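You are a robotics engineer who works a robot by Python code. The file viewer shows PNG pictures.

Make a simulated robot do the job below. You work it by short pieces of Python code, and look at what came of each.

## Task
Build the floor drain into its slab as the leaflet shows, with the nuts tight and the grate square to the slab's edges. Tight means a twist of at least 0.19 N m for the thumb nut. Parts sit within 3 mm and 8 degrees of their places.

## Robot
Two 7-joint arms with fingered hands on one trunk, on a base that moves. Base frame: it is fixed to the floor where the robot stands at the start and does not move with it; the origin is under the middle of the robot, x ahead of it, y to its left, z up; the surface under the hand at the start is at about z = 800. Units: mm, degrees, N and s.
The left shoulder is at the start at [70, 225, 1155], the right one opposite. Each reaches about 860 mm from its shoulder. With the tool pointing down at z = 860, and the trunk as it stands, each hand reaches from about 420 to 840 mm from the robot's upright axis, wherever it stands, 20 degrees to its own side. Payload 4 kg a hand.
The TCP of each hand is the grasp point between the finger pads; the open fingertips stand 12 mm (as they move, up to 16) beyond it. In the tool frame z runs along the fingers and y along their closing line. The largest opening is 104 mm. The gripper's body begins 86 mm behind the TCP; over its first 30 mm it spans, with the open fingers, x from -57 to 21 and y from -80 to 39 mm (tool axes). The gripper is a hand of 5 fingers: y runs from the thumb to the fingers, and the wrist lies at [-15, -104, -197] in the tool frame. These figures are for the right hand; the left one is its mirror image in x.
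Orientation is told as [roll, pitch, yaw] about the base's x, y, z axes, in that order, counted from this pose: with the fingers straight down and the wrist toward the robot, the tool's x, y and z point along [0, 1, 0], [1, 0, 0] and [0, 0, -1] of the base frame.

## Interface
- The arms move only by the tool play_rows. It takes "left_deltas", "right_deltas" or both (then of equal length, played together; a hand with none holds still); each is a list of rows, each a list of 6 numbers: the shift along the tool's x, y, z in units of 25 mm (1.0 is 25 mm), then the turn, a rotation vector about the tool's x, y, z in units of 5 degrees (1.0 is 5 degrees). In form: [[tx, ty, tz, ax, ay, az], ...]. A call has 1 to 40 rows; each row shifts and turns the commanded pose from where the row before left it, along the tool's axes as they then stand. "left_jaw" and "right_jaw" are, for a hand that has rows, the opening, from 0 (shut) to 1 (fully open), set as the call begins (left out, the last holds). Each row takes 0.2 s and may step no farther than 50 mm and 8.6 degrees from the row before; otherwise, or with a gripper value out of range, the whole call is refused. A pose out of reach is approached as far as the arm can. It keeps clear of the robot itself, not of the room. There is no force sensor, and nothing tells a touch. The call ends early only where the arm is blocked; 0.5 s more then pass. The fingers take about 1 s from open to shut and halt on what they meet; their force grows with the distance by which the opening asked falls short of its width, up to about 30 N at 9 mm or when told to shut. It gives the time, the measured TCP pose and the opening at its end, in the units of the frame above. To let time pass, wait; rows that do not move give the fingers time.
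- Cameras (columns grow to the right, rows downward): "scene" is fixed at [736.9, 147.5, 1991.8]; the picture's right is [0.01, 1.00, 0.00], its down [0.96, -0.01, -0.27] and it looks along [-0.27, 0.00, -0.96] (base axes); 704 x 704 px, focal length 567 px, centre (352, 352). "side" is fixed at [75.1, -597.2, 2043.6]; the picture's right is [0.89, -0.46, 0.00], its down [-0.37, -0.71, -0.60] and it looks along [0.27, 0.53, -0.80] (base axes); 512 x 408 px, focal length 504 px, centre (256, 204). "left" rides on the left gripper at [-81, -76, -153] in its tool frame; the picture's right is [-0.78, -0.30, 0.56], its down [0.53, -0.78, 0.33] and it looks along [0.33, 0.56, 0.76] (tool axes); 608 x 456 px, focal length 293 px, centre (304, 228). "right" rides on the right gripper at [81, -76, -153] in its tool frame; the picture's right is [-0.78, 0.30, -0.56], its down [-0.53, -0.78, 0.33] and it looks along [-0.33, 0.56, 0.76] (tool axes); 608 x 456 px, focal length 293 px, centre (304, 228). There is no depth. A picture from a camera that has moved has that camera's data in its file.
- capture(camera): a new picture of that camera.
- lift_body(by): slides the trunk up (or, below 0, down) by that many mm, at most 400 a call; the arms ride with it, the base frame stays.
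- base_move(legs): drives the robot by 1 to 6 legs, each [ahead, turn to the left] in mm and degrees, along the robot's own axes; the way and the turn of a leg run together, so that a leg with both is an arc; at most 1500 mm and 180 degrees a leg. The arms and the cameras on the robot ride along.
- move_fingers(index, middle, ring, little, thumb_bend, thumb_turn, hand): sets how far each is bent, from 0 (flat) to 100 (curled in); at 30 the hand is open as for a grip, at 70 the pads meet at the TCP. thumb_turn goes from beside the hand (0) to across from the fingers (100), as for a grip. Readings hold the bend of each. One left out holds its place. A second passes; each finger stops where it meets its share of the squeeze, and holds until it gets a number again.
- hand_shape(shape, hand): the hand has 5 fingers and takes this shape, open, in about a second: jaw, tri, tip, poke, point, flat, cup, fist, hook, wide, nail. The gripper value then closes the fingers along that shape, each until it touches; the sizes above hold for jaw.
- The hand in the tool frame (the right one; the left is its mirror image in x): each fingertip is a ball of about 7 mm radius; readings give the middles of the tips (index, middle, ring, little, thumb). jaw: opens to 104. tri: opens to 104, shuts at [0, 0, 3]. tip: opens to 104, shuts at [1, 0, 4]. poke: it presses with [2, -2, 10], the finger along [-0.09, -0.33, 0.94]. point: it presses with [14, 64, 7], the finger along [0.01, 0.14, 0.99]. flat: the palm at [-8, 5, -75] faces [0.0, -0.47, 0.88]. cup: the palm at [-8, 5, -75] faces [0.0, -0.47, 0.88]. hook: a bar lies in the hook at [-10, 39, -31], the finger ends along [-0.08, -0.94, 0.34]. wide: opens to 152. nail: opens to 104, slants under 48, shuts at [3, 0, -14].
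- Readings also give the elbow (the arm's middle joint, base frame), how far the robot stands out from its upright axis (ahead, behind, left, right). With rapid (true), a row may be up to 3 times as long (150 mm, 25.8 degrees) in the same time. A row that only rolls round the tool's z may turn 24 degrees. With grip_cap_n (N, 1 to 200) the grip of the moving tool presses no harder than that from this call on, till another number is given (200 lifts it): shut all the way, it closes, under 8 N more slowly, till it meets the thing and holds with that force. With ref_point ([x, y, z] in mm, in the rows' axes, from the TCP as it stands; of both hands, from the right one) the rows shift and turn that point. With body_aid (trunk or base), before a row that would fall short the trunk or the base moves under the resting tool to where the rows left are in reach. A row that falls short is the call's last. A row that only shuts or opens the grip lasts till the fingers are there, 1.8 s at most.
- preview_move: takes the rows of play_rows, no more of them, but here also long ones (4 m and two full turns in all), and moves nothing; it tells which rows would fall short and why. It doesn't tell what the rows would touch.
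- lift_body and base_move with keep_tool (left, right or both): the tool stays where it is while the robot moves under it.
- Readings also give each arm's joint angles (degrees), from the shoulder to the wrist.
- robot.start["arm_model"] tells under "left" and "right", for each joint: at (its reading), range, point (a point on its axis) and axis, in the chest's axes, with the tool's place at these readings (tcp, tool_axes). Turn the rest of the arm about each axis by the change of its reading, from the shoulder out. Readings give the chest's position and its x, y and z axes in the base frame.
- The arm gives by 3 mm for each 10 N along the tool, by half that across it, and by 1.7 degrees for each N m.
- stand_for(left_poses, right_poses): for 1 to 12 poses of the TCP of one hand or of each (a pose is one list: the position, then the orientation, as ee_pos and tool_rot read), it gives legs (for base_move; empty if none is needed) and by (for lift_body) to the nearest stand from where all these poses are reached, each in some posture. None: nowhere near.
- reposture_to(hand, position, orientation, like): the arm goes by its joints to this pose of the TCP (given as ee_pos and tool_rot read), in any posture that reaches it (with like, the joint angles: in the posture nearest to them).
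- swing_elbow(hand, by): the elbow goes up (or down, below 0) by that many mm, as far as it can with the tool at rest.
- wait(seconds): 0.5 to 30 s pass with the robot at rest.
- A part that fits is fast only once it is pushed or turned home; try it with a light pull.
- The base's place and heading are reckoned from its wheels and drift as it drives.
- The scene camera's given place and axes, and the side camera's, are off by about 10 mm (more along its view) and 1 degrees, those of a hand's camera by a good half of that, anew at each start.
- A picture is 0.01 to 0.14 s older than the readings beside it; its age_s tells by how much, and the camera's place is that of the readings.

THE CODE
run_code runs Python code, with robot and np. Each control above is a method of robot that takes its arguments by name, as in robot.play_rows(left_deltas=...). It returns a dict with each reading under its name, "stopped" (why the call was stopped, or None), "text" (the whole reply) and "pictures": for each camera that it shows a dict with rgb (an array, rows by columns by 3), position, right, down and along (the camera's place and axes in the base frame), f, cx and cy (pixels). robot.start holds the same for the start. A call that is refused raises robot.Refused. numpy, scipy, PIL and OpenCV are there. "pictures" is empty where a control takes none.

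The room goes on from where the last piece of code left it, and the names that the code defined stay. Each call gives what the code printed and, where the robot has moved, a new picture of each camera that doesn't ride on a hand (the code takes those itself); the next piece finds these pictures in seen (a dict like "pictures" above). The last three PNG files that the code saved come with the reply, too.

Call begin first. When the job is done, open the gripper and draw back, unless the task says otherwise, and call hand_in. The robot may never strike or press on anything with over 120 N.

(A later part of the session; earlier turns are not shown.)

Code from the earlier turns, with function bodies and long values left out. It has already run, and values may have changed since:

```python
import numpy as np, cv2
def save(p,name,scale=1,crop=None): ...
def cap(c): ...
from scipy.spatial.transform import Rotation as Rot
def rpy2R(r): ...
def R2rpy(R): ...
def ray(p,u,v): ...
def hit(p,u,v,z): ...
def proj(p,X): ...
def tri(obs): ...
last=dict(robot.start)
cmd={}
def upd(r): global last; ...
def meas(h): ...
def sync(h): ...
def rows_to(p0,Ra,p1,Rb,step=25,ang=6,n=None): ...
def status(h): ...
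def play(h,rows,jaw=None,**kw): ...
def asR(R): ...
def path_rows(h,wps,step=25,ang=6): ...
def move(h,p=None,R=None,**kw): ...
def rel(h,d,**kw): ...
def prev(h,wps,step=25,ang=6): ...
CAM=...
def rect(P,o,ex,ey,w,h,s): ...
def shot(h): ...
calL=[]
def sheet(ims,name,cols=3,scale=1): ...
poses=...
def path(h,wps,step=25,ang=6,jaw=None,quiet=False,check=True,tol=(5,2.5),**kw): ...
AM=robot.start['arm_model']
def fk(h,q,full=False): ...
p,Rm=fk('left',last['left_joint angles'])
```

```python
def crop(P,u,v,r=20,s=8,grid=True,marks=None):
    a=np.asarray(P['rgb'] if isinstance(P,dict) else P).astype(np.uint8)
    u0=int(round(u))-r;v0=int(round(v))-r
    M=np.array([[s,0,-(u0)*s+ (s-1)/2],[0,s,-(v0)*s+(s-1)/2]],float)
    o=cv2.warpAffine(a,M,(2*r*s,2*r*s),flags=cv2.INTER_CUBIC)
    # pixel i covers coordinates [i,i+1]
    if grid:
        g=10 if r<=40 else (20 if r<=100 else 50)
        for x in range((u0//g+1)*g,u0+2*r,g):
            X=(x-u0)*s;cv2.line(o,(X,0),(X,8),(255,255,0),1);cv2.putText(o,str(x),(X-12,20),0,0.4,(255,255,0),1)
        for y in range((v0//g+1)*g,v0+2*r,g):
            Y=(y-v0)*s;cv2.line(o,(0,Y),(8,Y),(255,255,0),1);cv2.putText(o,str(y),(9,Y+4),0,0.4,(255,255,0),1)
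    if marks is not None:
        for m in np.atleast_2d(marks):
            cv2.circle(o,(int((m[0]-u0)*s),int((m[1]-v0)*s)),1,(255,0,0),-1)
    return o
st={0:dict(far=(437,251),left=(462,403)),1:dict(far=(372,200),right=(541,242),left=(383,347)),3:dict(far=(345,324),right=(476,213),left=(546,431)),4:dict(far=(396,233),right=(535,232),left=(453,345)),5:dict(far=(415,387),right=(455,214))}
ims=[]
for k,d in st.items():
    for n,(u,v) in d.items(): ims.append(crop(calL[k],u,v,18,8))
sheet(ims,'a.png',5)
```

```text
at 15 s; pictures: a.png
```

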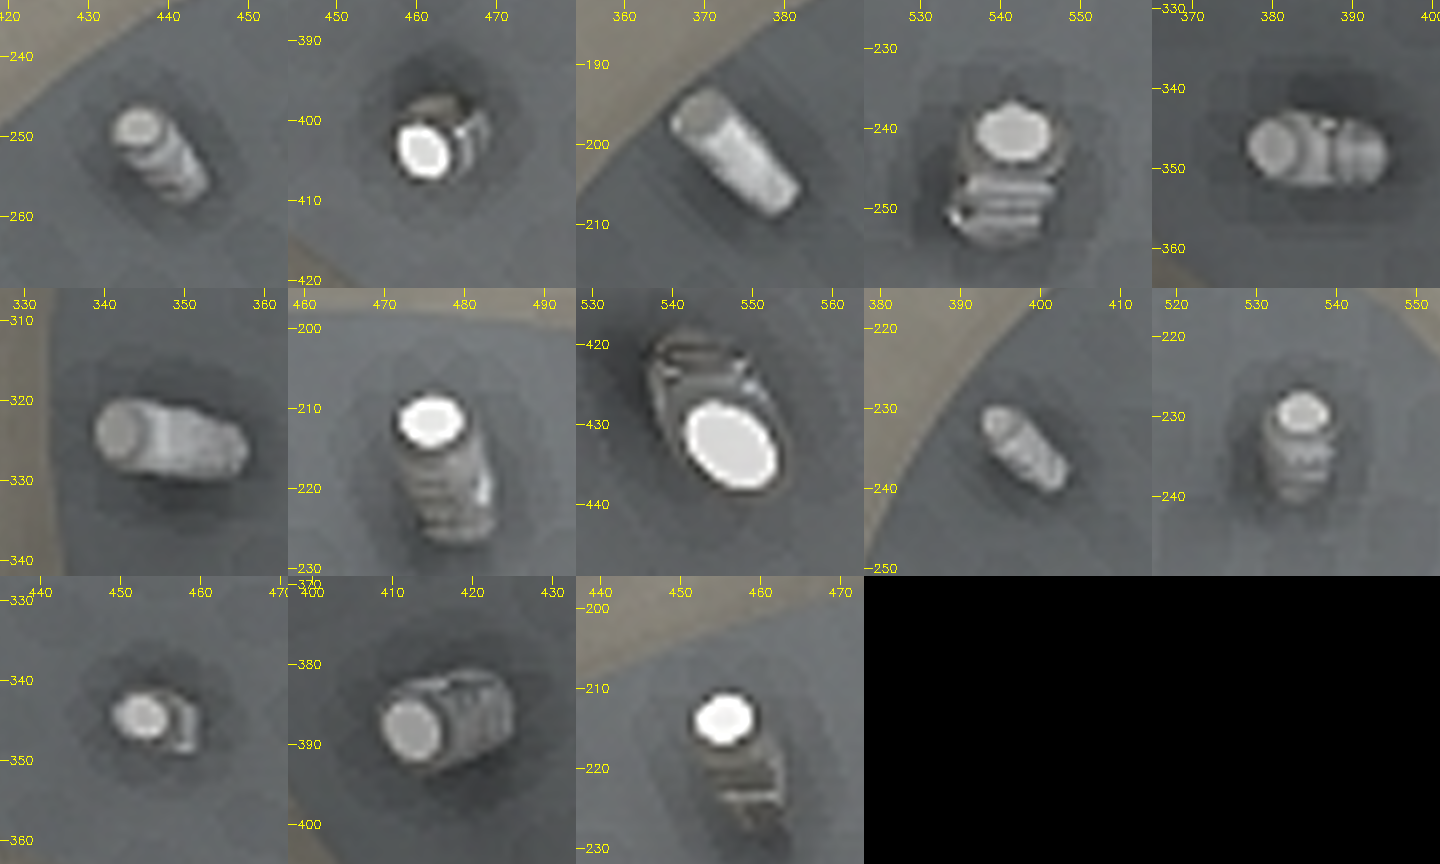

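```python
from scipy.optimize import least_squares
obsL=[(0,'far',436.4,248.9),(0,'left',460.9,403.9),(1,'far',369.7,196.2),(1,'right',541.7,240.4),(1,'left',380.3,347.4),(3,'far',342.0,324.3),(3,'right',475.9,211.6),(3,'left',547.4,432.5),(4,'far',394.9,231.5),(4,'right',535.9,229.5),(4,'left',452.7,344.6),(5,'far',412.5,388.2),(5,'right',455.5,213.8)]
CAL={'left':np.zeros(6),'right':np.zeros(6)}
def fixcam(P,c=None):
    h=P['h']
    if c is None:c=CAL[h]
    Q=dict(P)
    Rc=P['tR']@CAM[h][1]@Rot.from_rotvec(np.radians(c[3:6])).as_matrix()
    Q['position']=P['tp']+P['tR']@(CAM[h][0]+c[:3])
    Q['right'],Q['down'],Q['along']=Rc.T
    return Q
def bundle(views,obs,h,sig=(6,0.7)):
    names=sorted(set(o[1] for o in obs))
    X0=np.array([tri([(fixcam(views[k]),u,v) for k,n,u,v in obs if n==m])[0] for m in names])
    def res(x):
        c=x[:6];X=x[6:].reshape(-1,3);V={k:fixcam(views[k],c) for k in set(o[0] for o in obs)}
        r=[proj(V[k],X[names.index(n)])-[u,v] for k,n,u,v in obs]
        return np.concatenate([np.ravel(r)/0.7,c[:3]/sig[0],c[3:]/sig[1]])
    s=least_squares(res,np.concatenate([CAL[h],X0.ravel()]),loss='soft_l1')
    cov=np.linalg.inv(s.jac.T@s.jac)
    print('cal',s.x[:6],'sd',np.sqrt(np.diag(cov))[:6],'rms',np.sqrt(np.mean((s.fun[:-6]*0.7)**2)))
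    return s.x[:6],dict(zip(names,s.x[6:].reshape(-1,3))),s
for P in calL: print(P['position']-fixcam(P)['position'],np.degrees(P['along']-fixcam(P)['along']))
c,X,s=bundle(calL,obsL,'left');print(X);print((s.fun[:-6]*0.7).reshape(-1,2))
for y in (-130,-160,-190,-220): prev('left',[([457,222,930],[0,0,-99]),(None,[0,0,y])],step=50,ang=8)
for y in (0,30,60): prev('left',[([457,222,930],[0,0,-99]),(None,[0,0,y])],step=50,ang=8)
```

```text
[ 1.01  0.07 -0.27] [0.09 0.02 0.07]
[ 0.41 -0.43 -0.17] [-0.    0.12  0.05]
[-0.34  1.15 -0.5 ] [ 0.02 -0.01  0.01]
[0.18 1.48 1.32] [-0.04 -0.13  0.03]
[1.12 1.18 0.38] [-0.06  0.07 -0.04]
[ 0.61 -0.13 -0.33] [-0.07 -0.08  0.04]
cal [ 4.77  7.42 -0.21 -0.89 -0.02 -0.25] sd [1.1  1.39 6.   0.46 0.25 0.38] rms 0.4110567731259058
{'far': array([469.38, 220.81, 901.37]), 'left': array([362.64, 262.78, 904.33]), 'right': array([378.92, 150.32, 904.53])}
[[-0.23  0.23]
 [ 0.28 -0.73]
 [-0.2  -0.2 ]
 [-0.13 -0.22]
 [-0.03 -0.36]
 [ 0.41  0.25]
 [ 0.63  0.08]
 [ 0.14  0.51]
 [-0.07  0.65]
 [-0.05  0.32]
 [ 0.59  0.01]
 [-1.   -0.39]
 [-0.66 -0.08]]
every row is in reach
left fingertips at the last pose, as now bent (base frame): [[416.0, 182.0, 927.0], [429.0, 170.0, 926.0], [441.0, 158.0, 930.0], [454.0, 151.0, 949.0], [496.0, 267.0, 928.0]]
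every row is in reach
left fingertips at the last pose, as now bent (base frame): [[402.0, 208.0, 927.0], [406.0, 192.0, 926.0], [411.0, 175.0, 930.0], [419.0, 162.0, 949.0], [514.0, 242.0, 928.0]]
every row is in reach
left fingertips at the last pose, as now bent (base frame): [[402.0, 238.0, 927.0], [398.0, 222.0, 926.0], [394.0, 205.0, 930.0], [394.0, 190.0, 949.0], [516.0, 212.0, 928.0]]
every row is in reach
left fingertips at the last pose, as now bent (base frame): [[418.0, 264.0, 927.0], [406.0, 252.0, 926.0], [394.0, 239.0, 930.0], [387.0, 226.0, 949.0], [503.0, 184.0, 928.0]]
every row is in reach
left fingertips at the last pose, as now bent (base frame): [[516.0, 216.0, 927.0], [517.0, 233.0, 926.0], [518.0, 250.0, 930.0], [515.0, 265.0, 949.0], [399.0, 222.0, 928.0]]
every row is in reach
left fingertips at the last pose, as now bent (base frame): [[511.0, 246.0, 927.0], [504.0, 261.0, 926.0], [496.0, 276.0, 930.0], [486.0, 288.0, 949.0], [407.0, 193.0, 928.0]]
every row is in reach
left fingertips at the last pose, as now bent (base frame): [[493.0, 269.0, 927.0], [478.0, 279.0, 926.0], [464.0, 288.0, 930.0], [450.0, 293.0, 949.0], [429.0, 171.0, 928.0]]
at 15 s; pictures: scene, side
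```

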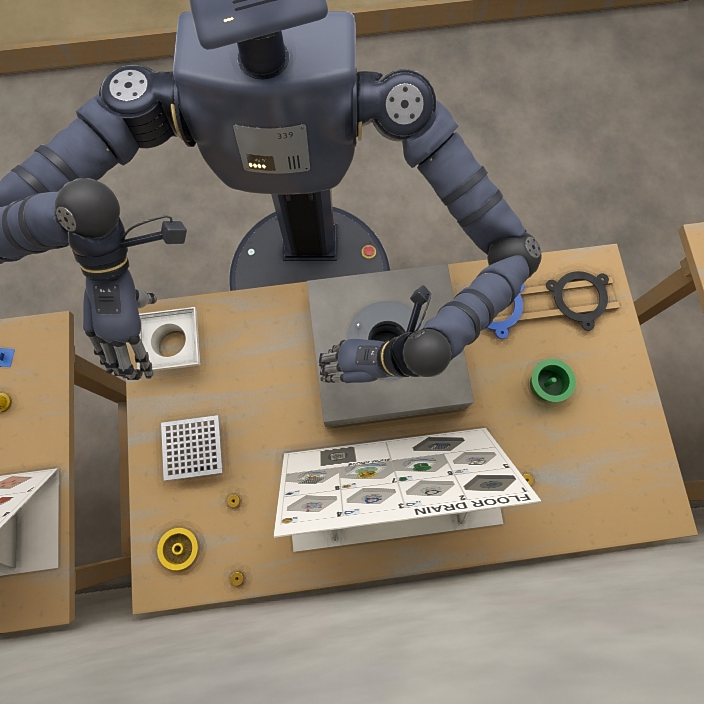

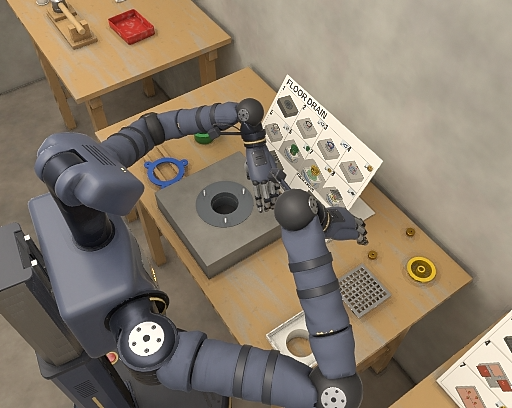

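```python
def reach(h,wps,step=50,ang=8):
    rows,p,R=path_rows(h,wps,step,ang)
    if len(rows)>40: rows,p,R=path_rows(h,wps,step*len(rows)/32,ang*len(rows)/32)
    t=robot.preview_move(**{h+'_deltas':rows})['text']
    return 'every row is in reach' in t,t
for nm,pp in (('left',[363,263,900]),('right',[379,150,900]),('mid',[403,211,900])):
    o=[]
    for y in (-250,-220,-190,-130,-60,-40,-20,0,30):
        ok,t=reach('left',[(pp,[0,0,-99]),(None,[0,0,(y-99)/2]),(None,[0,0,y])]);o.append((y,ok))
    print(nm,o)
print(t)
```

```text
left [(-250, True), (-220, True), (-190, True), (-130, True), (-60, True), (-40, True), (-20, False), (0, False), (30, False)]
right [(-250, True), (-220, True), (-190, True), (-130, True), (-60, True), (-40, True), (-20, False), (0, False), (30, False)]
mid [(-250, True), (-220, True), (-190, True), (-130, True), (-60, True), (-40, True), (-20, True), (0, True), (30, True)]
every row is in reach
left fingertips at the last pose, as now bent (base frame): [[458.0, 235.0, 897.0], [450.0, 250.0, 896.0], [442.0, 265.0, 900.0], [432.0, 277.0, 919.0], [353.0, 182.0, 897.0]]
at 15 s; pictures: scene, side
```

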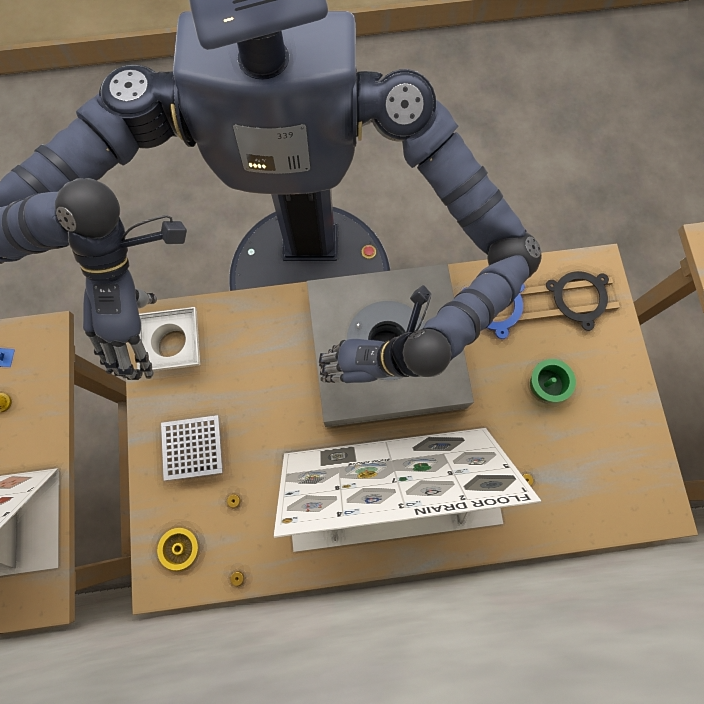

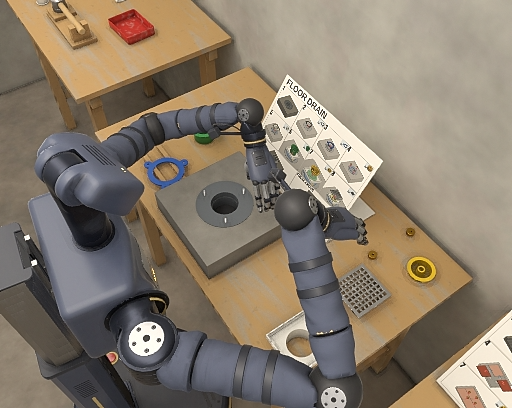

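```python
def shot(h,w=0.5):
    if w: upd(robot.wait(seconds=w))
    r=robot.capture(camera=h)
    P=dict(r['pictures'][h]);P['h']=h
    if h in('left','right'):
        P['tp']=np.array(last[h+'_ee_pos'],float);P['tR']=rpy2R(last[h+'_tool_rot']);P['tips']=np.array(last[h+'_fingertips'])
        P['q']=last[h+'_joint angles'];P['cp']=last['chest position'];P['ca']=last['chest axes']
    return P
def tiltR(yaw,ax=0,ay=0):
    return rpy2R([0,0,yaw])@Rot.from_rotvec(np.radians([ax,ay,0])).as_matrix()
def viewpose(h,R,X,u,v,dist):
    Rc=R@CAM[h][1];d=Rc@np.array([(u-304)/293,(v-228)/293,1]);d/=np.linalg.norm(d)
    return np.array(X)-d*dist-R@CAM[h][0]
C0=np.array([403,211,885.])
vs=[(tiltR(-90,0,0),440,250,270),(tiltR(-150,0,0),440,230,280),(tiltR(-200,0,0),450,270,260),(tiltR(-120,20,-20),420,130,270),(tiltR(-90,-20,15),480,340,270),(tiltR(-60,25,0),460,170,280),(tiltR(-60,0,-25),400,150,280)]
for R_,u,v,d in vs:
    p=viewpose('left',R_,C0,u,v,d);print(p,R2rpy(R_),reach('left',[(p,R_)])[0])
```

```text
[480.64 222.64 987.36] [  0.   0. -90.] True
[471.13 150.16 991.67] [   0.    0. -150.] True
[369.84 142.67 982.84] [  0.   0. 160.] True
[556.51 207.9  925.43] [ -20.83   19.58 -123.63] True
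[ 434.04  198.11 1026.46] [ 15.63 -19.76 -92.74] True
[504.51 287.21 989.89] [ -0.  25. -60.] True
[456.25 351.95 905.44] [-25.   0. -60.] True
at 15 s; pictures: scene, side
```

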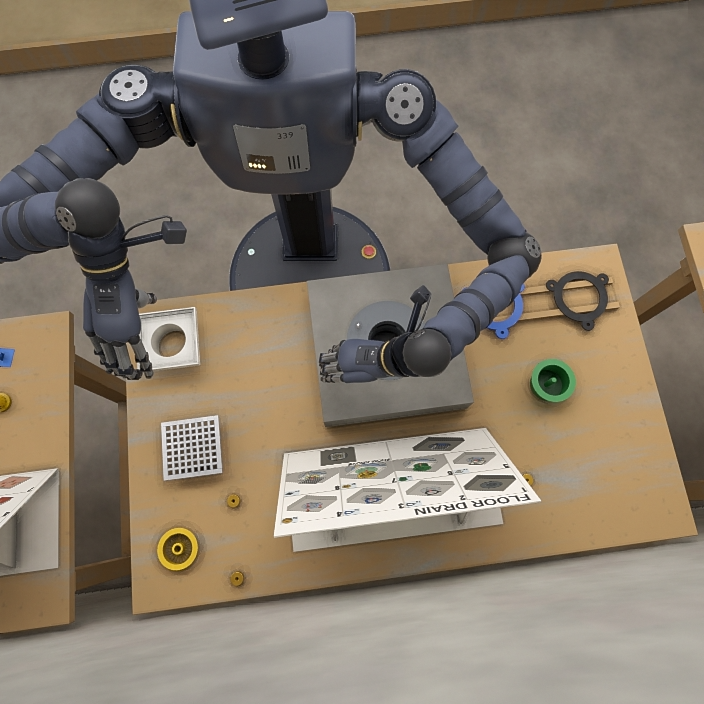

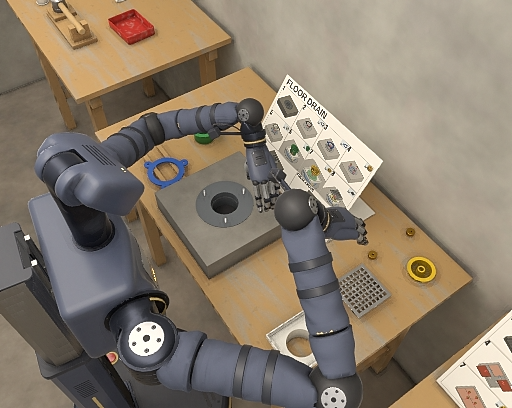

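```python
vs=[(tiltR(-90,0,0),440,250,270),(tiltR(-150,0,0),440,230,280),(tiltR(-195,0,0),450,270,260),(tiltR(-120,15,-12),450,200,290),(tiltR(-90,-20,15),480,340,270),(tiltR(-60,25,0),460,170,280),(tiltR(-60,0,-22),420,200,320)]
cal2=[]
for R_,u,v,d in vs:
    p=viewpose('left',R_,C0,u,v,d);print(p);assert p[2]>960
for R_,u,v,d in vs:
    p=viewpose('left',R_,C0,u,v,d)
    move('left',p,R_);cal2.append(shot('left'))
CAL['left']=c
ims=[]
for k,P in enumerate(cal2):
    Q=fixcam(P,np.zeros(6));print(P['position']-Q['position'], fk('left',P['q'])[0]+P['cp']-P['tp'])
    for n in X:
        u,v=proj(fixcam(P),X[n]);ims.append(crop(P,u,v,14,8,marks=[u,v]));print(k,n,round(u,1),round(v,1))
sheet(ims,'a.png',6);sheet(cal2,'b.png',4,0.7)
```

```text
[480.64 222.64 987.36]
[471.13 150.16 991.67]
[375.92 140.04 982.84]
[525.72 165.73 976.85]
[ 434.04  198.11 1026.46]
[504.51 287.21 989.89]
[477.74 341.48 971.3 ]
left t=16.5 pos [480.6 222.3 987.8] rot [0.2, -0.3, -90.4] err [-0.04 -0.34  0.44] [-0.3 -0.2 -0.4] w 104.0 stop None
left t=19.5 pos [472.  150.8 990.2] rot [0.1, 0.1, -150.4] err [ 0.87  0.64 -1.47] [-0.04 -0.14 -0.4 ] w 104.0 stop None
left t=22.0 pos [377.8 140.7 982.3] rot [-0.1, 0.4, 164.9] err [ 1.88  0.66 -0.54] [-0.01 -0.41 -0.1 ] w 104.0 stop None
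left t=25.4 pos [528.9 167.5 977.6] rot [-12.6, 15.0, -122.0] err [3.18 1.77 0.75] [ 0.26  0.2  -0.31] w 104.0 stop None
left t=28.1 pos [ 434.2  198.5 1027. ] rot [15.9, -19.6, -92.8] err [0.16 0.39 0.54] [ 0.15 -0.26  0.03] w 104.0 stop None
left t=31.1 pos [505.1 287.5 990.2] rot [0.0, 25.1, -60.2] err [0.59 0.29 0.31] [ 0.09  0.05 -0.2 ] w 104.0 stop None
left t=33.2 pos [478.6 340.8 971.3] rot [-21.5, -0.5, -60.2] err [ 0.86 -0.68  0.  ] [-0.18 -0.68 -0.2 ] w 104.0 stop None
[ 1.17  2.26 -0.04] [0.08 1.55 0.88]
0 far 378.9 295.1
0 left 555.0 278.0
0 right 433.3 170.8
[1.88 0.79 2.01] [1.2  0.02 0.88]
1 far 461.2 307.2
1 left 520.5 163.1
1 right 373.2 201.2
[0.11 0.45 0.49] [-1.14 -0.59 -0.35]
2 far 557.3 333.3
2 left 463.8 181.7
2 right 372.1 294.7
[-0.62 -0.02 -1.39] [-0.9  -1.44 -0.85]
3 far 430.7 263.4
3 left 560.2 173.9
3 right 410.8 133.3
[ 1.18 -0.15 -0.31] [ 0.26  0.08 -0.01]
4 far 411.0 383.8
4 left 598.7 394.3
4 right 465.9 253.4
[-0.16  1.08 -0.13] [-0.54 -1.12 -1.13]
5 far 386.4 185.0
5 left 545.7 231.3
5 right 513.6 73.6
[1.4  0.1  0.29] [ 1.15 -0.61 -1.39]
6 far 360.2 192.7
6 left 486.6 236.5
6 right 459.5 136.7
at 34 s; pictures: scene, side, a.png, b.png
```

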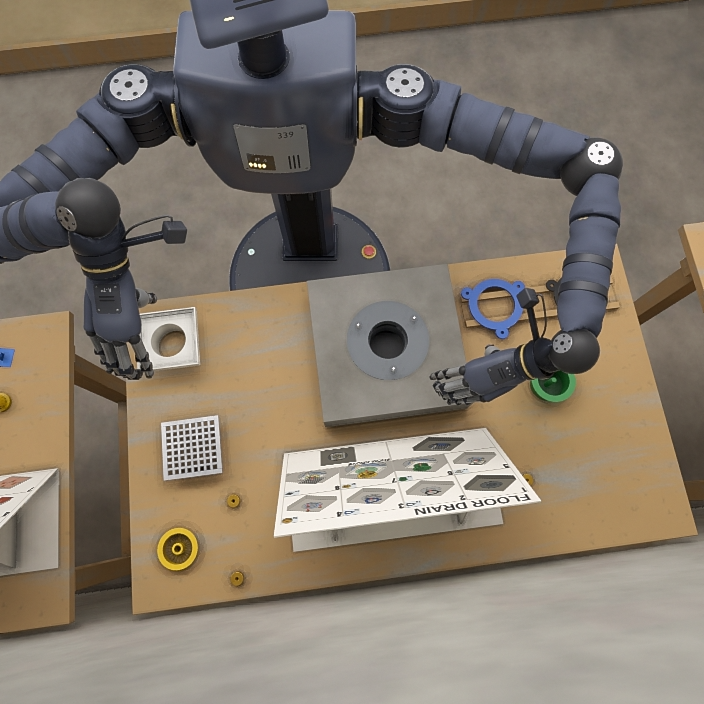

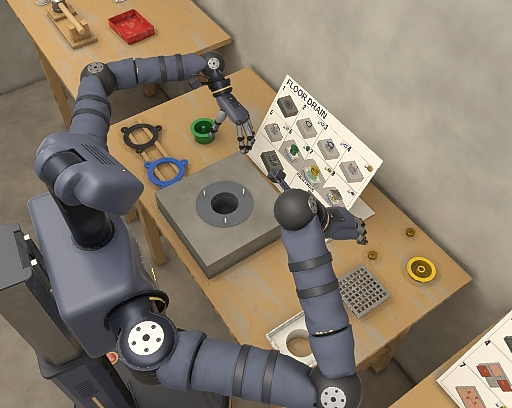

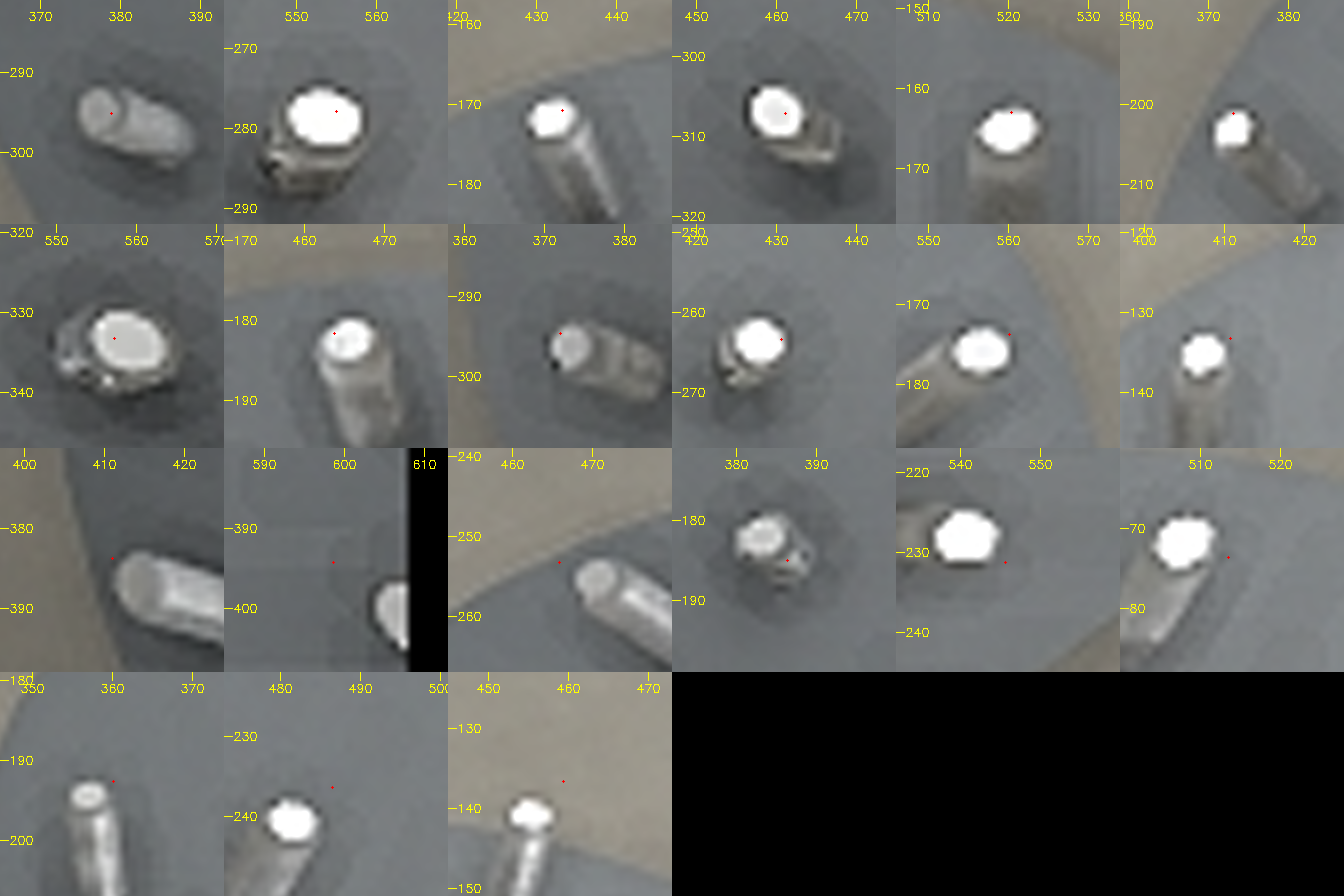

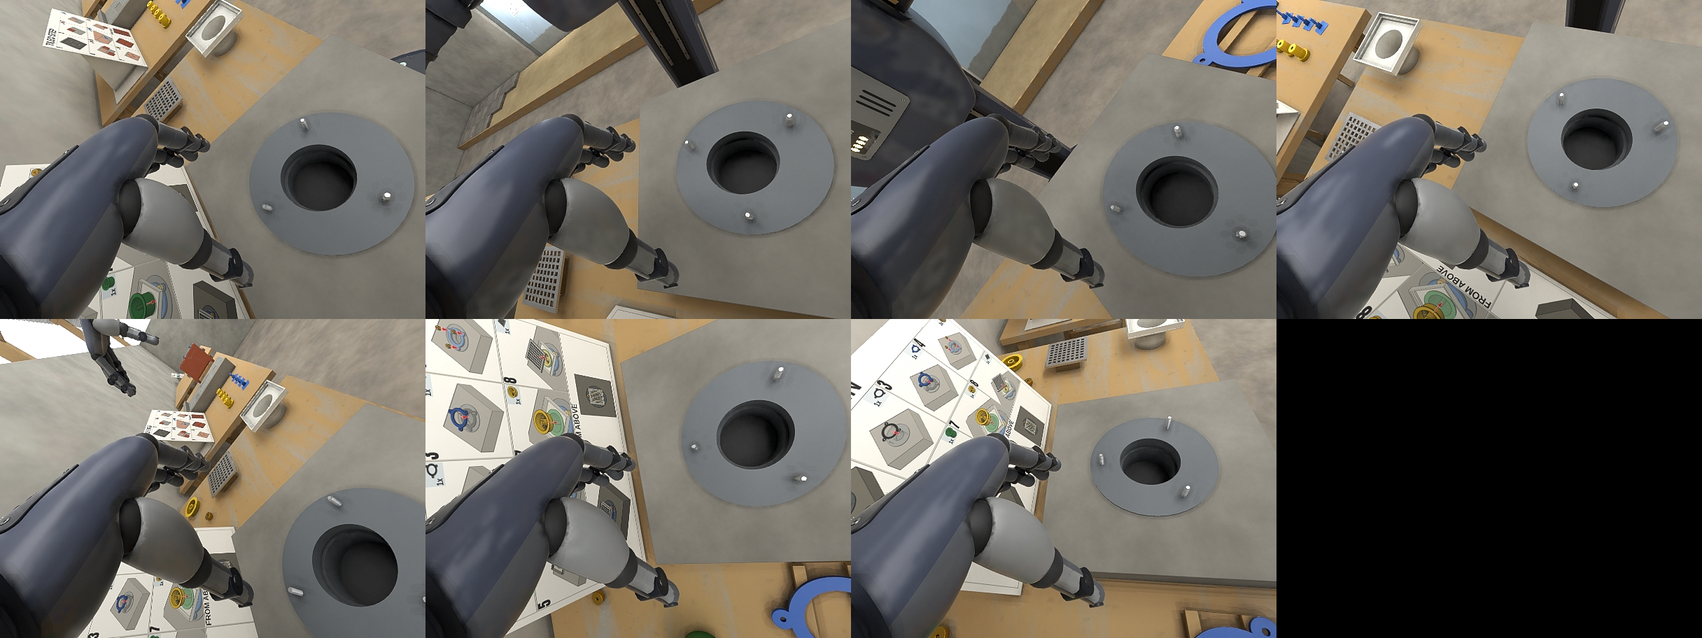

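```python
o2=[(0,'far',377.5,295.3),(0,'left',553.5,278.6),(0,'right',432.0,171.8),(1,'far',459.9,307.0),(1,'left',520.0,165.3),(1,'right',373.1,203.2),(2,'far',559.0,333.6),(2,'left',465.7,182.5),(2,'right',373.5,296.2),(3,'far',428.0,263.7),(3,'left',556.7,175.8),(3,'right',407.4,135.3),(4,'far',414.8,386.8),(4,'right',470.6,255.3),(5,'far',383.2,182.2),(5,'left',540.8,228.0),(5,'right',507.9,71.8),(6,'far',357.0,194.5),(6,'left',481.5,240.5),(6,'right',455.5,140.8)]
views=calL+cal2;obsA=obsL+[(k+6,n,u,v) for k,n,u,v in o2]
def alt(P,w):
    # w: weight of the pose implied by the picture's own camera data
    Q=dict(P);h=P['h']
    Rc=Rot.from_matrix(np.array([P['right'],P['down'],P['along']]).T).as_matrix()
    R2=Rc@CAM[h][1].T;p2=P['position']-R2@CAM[h][0]
    Q['tp']=P['tp']*(1-w)+p2*w
    Q['tR']=P['tR']@Rot.from_rotvec(w*Rot.from_matrix(P['tR'].T@R2).as_rotvec()).as_matrix()
    return Q
for w in (0,0.5,1):
    c,X,s=bundle([alt(P,w) for P in views],obsA,'left');print(w,X)
V2=[]
for P in cal2:
    Q=dict(P);p,R_=fk('left',P['q']);ca=np.array(P['ca']).T;Q['tp']=ca@p+P['cp'];Q['tR']=ca@R_;V2.append(Q)
c2,X2,s=bundle(V2,o2,'left');print(X2)
c2,X2,s=bundle(cal2,o2,'left');print(X2)
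c2,X2,s=bundle([alt(P,1) for P in cal2],o2,'left');print(X2)
```

```text
cal [ 5.89  5.73  6.82 -0.15  0.    0.09] sd [0.81 0.78 0.88 0.23 0.17 0.2 ] rms 0.5999327187239797
0 {'far': array([469.8 , 220.16, 895.54]), 'left': array([363.82, 263.47, 896.73]), 'right': array([378.91, 150.05, 896.42])}
cal [ 6.89  6.74  6.17 -0.32  0.34 -0.04] sd [0.77 0.78 0.92 0.22 0.17 0.2 ] rms 0.46413729202401793
0.5 {'far': array([470.05, 220.37, 895.58]), 'left': array([363.85, 263.95, 896.83]), 'right': array([379.17, 150.21, 896.65])}
cal [ 7.88  7.75  5.76 -0.46  0.67 -0.14] sd [0.79 0.84 0.97 0.23 0.17 0.21] rms 0.6235498453145981
1 {'far': array([470.34, 220.54, 895.51]), 'left': array([364.01, 264.39, 896.86]), 'right': array([379.43, 150.39, 896.81])}
cal [ 7.01  7.48  9.5  -0.54  0.46 -0.47] sd [1.93 2.18 1.5  0.47 0.49 0.39] rms 0.7363556418893742
{'far': array([469.07, 220.38, 892.34]), 'left': array([362.66, 263.13, 893.66]), 'right': array([379.17, 149.67, 893.35])}
cal [ 5.71  3.63  7.78  0.25 -0.33 -0.02] sd [1.66 1.67 1.2  0.42 0.4  0.36] rms 0.5653906964808537
{'far': array([469.88, 219.96, 895.97]), 'left': array([364.21, 263.44, 897.22]), 'right': array([379.07, 149.95, 896.84])}
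cal [ 7.44  8.29  5.77 -0.78  0.63 -0.28] sd [1.8  2.01 1.41 0.47 0.45 0.38] rms 0.6395871375035463
{'far': array([470.46, 220.94, 894.93]), 'left': array([363.97, 264.07, 896.4 ]), 'right': array([379.8 , 150.03, 895.7 ])}
at 34 s; pictures: none, as the robot has not moved
```

```python
c,X,s=bundle([alt(P,0.5) for P in views],obsA,'left');CAL['left']=c;STUD=X
views=[fixcam(alt(P,0.5)) for P in views]
_shot0=shot
def shot(h,w=0.5):
    P=_shot0(h,w)
    if h in CAL:
        P['raw']=dict(P);P=fixcam(alt(P,0.5))
    return P
def top(P,cx,cy,z,half=100,s=3,grid=20,circ=None,pts=None):
    # picture: up = +x, left = +y
    n=int(2*half*s)
    uu,vv=np.meshgrid((np.arange(n)+.5)/s,(np.arange(n)+.5)/s)
    Xw=np.stack([cx+half-vv,cy+half-uu,np.full_like(uu,z)],-1)
    m=(proj(P,Xw)-0.5).astype(np.float32)
    o=cv2.remap(np.asarray(P['rgb']).astype(np.uint8),m[...,0],m[...,1],cv2.INTER_CUBIC)
    f=lambda x,y:(int(round((cy+half-y)*s*16-8)),int(round((cx+half-x)*s*16-8)))
    if grid:
        for x in np.arange(np.ceil((cx-half)/grid)*grid,cx+half,grid):
            Y=int((cx+half-x)*s);cv2.line(o,(0,Y),(8,Y),(255,255,0),1);cv2.putText(o,'%d'%x,(9,Y+4),0,0.35,(255,255,0),1)
        for y in np.arange(np.ceil((cy-half)/grid)*grid,cy+half,grid):
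            Xp=int((cy+half-y)*s);cv2.line(o,(Xp,0),(Xp,8),(255,255,0),1);cv2.putText(o,'%d'%y,(Xp-12,19),0,0.35,(255,255,0),1)
    for (x,y,r) in (circ or []): cv2.circle(o,f(x,y),int(r*s*16),(255,0,0),1,cv2.LINE_AA,4)
    for (x,y) in (pts or []): cv2.circle(o,f(x,y),24,(255,0,0),-1,cv2.LINE_AA,4)
    return o
for X_,R_,u,v,d in [([290,565,815],tiltR(-40),440,220,340),([285,660,815],tiltR(-30),440,240,270),([285,660,815],tiltR(40),440,240,270),([296,469,815],tiltR(40),440,240,300)]:
    p=viewpose('left',R_,X_,u,v,d);print(p,reach('left',[(p,R_)]))
```

```text
cal [ 6.89  6.74  6.17 -0.32  0.34 -0.04] sd [0.77 0.78 0.92 0.22 0.17 0.2 ] rms 0.46413729202401793
[304.85 674.72 973.73] (True, 'every row is in reach\nleft fingertips at the last pose, as now bent (base frame): [[347.0, 634.0, 969.0], [359.0, 646.0, 968.0], [371.0, 658.0, 972.0], [378.0, 672.0, 991.0], [262.0, 714.0, 969.0]]')
[310.21 740.23 915.  ] (True, 'every row is in reach\nleft fingertips at the last pose, as now bent (base frame): [[360.0, 707.0, 910.0], [369.0, 721.0, 909.0], [379.0, 735.0, 913.0], [383.0, 750.0, 932.0], [262.0, 771.0, 911.0]]')
[218.23 711.13 915.  ] (True, 'every row is in reach\nleft fingertips at the last pose, as now bent (base frame): [[269.0, 745.0, 910.0], [259.0, 758.0, 909.0], [249.0, 772.0, 913.0], [237.0, 782.0, 932.0], [175.0, 674.0, 911.0]]')
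[221.12 513.49 943.11] (True, 'every row is in reach\nleft fingertips at the last pose, as now bent (base frame): [[271.0, 547.0, 938.0], [261.0, 561.0, 937.0], [251.0, 575.0, 941.0], [239.0, 584.0, 960.0], [177.0, 477.0, 939.0]]')
at 34 s; pictures: scene, side
```

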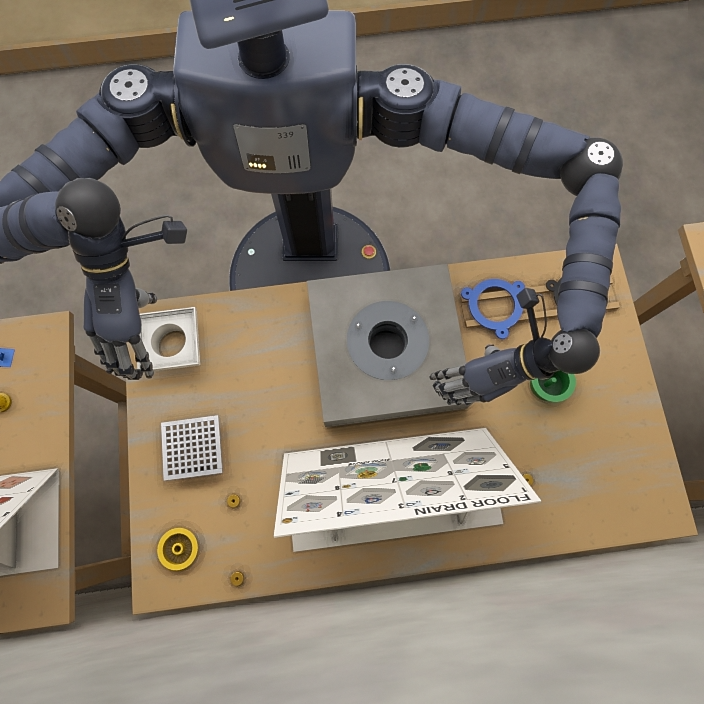

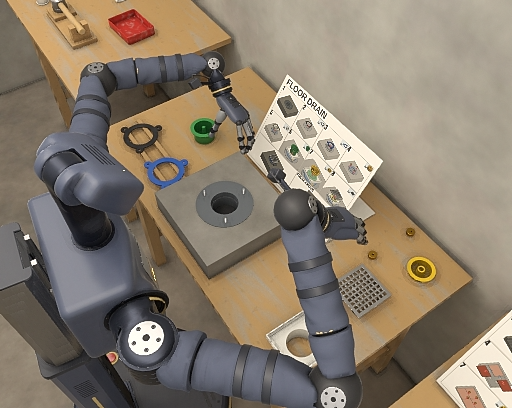

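```python
rg=[]
for X_,R_,u,v,d in [([290,565,815],tiltR(-50),440,220,340),([285,660,815],tiltR(-30),440,240,270),([285,660,815],tiltR(40),440,240,270),([296,469,815],tiltR(40),440,240,300)]:
    p=viewpose('left',R_,X_,u,v,d);move('left',p,R_);rg.append(shot('left'))
sheet(rg,'a.png',2,1.3)
sheet([top(P,285,660,815) for P in rg[:3]]+[top(P,296,469,815) for P in (rg[0],rg[3])]+[top(views[6],404,211,877)],'b.png',3)
```

```text
left t=37.1 pos [325.3 671.6 972.5] rot [-0.2, -0.2, -50.1] err [ 1.62  1.13 -1.23] [-0.28  0.02 -0.1 ] w 104.0 stop None
left t=38.9 pos [314.4 741.6 913.3] rot [-0.1, -0.3, -29.9] err [ 4.19  1.37 -1.7 ] [-0.24 -0.21  0.1 ] w 104.0 stop None
left t=42.2 pos [221.3 712.5 912.2] rot [-0.1, 0.0, 39.7] err [ 3.07  1.37 -2.8 ] [-0.08 -0.06 -0.3 ] w 104.0 stop None
left t=44.8 pos [223.4 516.1 940.4] rot [-0.1, 0.0, 39.7] err [ 2.28  2.61 -2.71] [-0.08 -0.06 -0.3 ] w 104.0 stop None
at 45 s; pictures: scene, side, a.png, b.png
```

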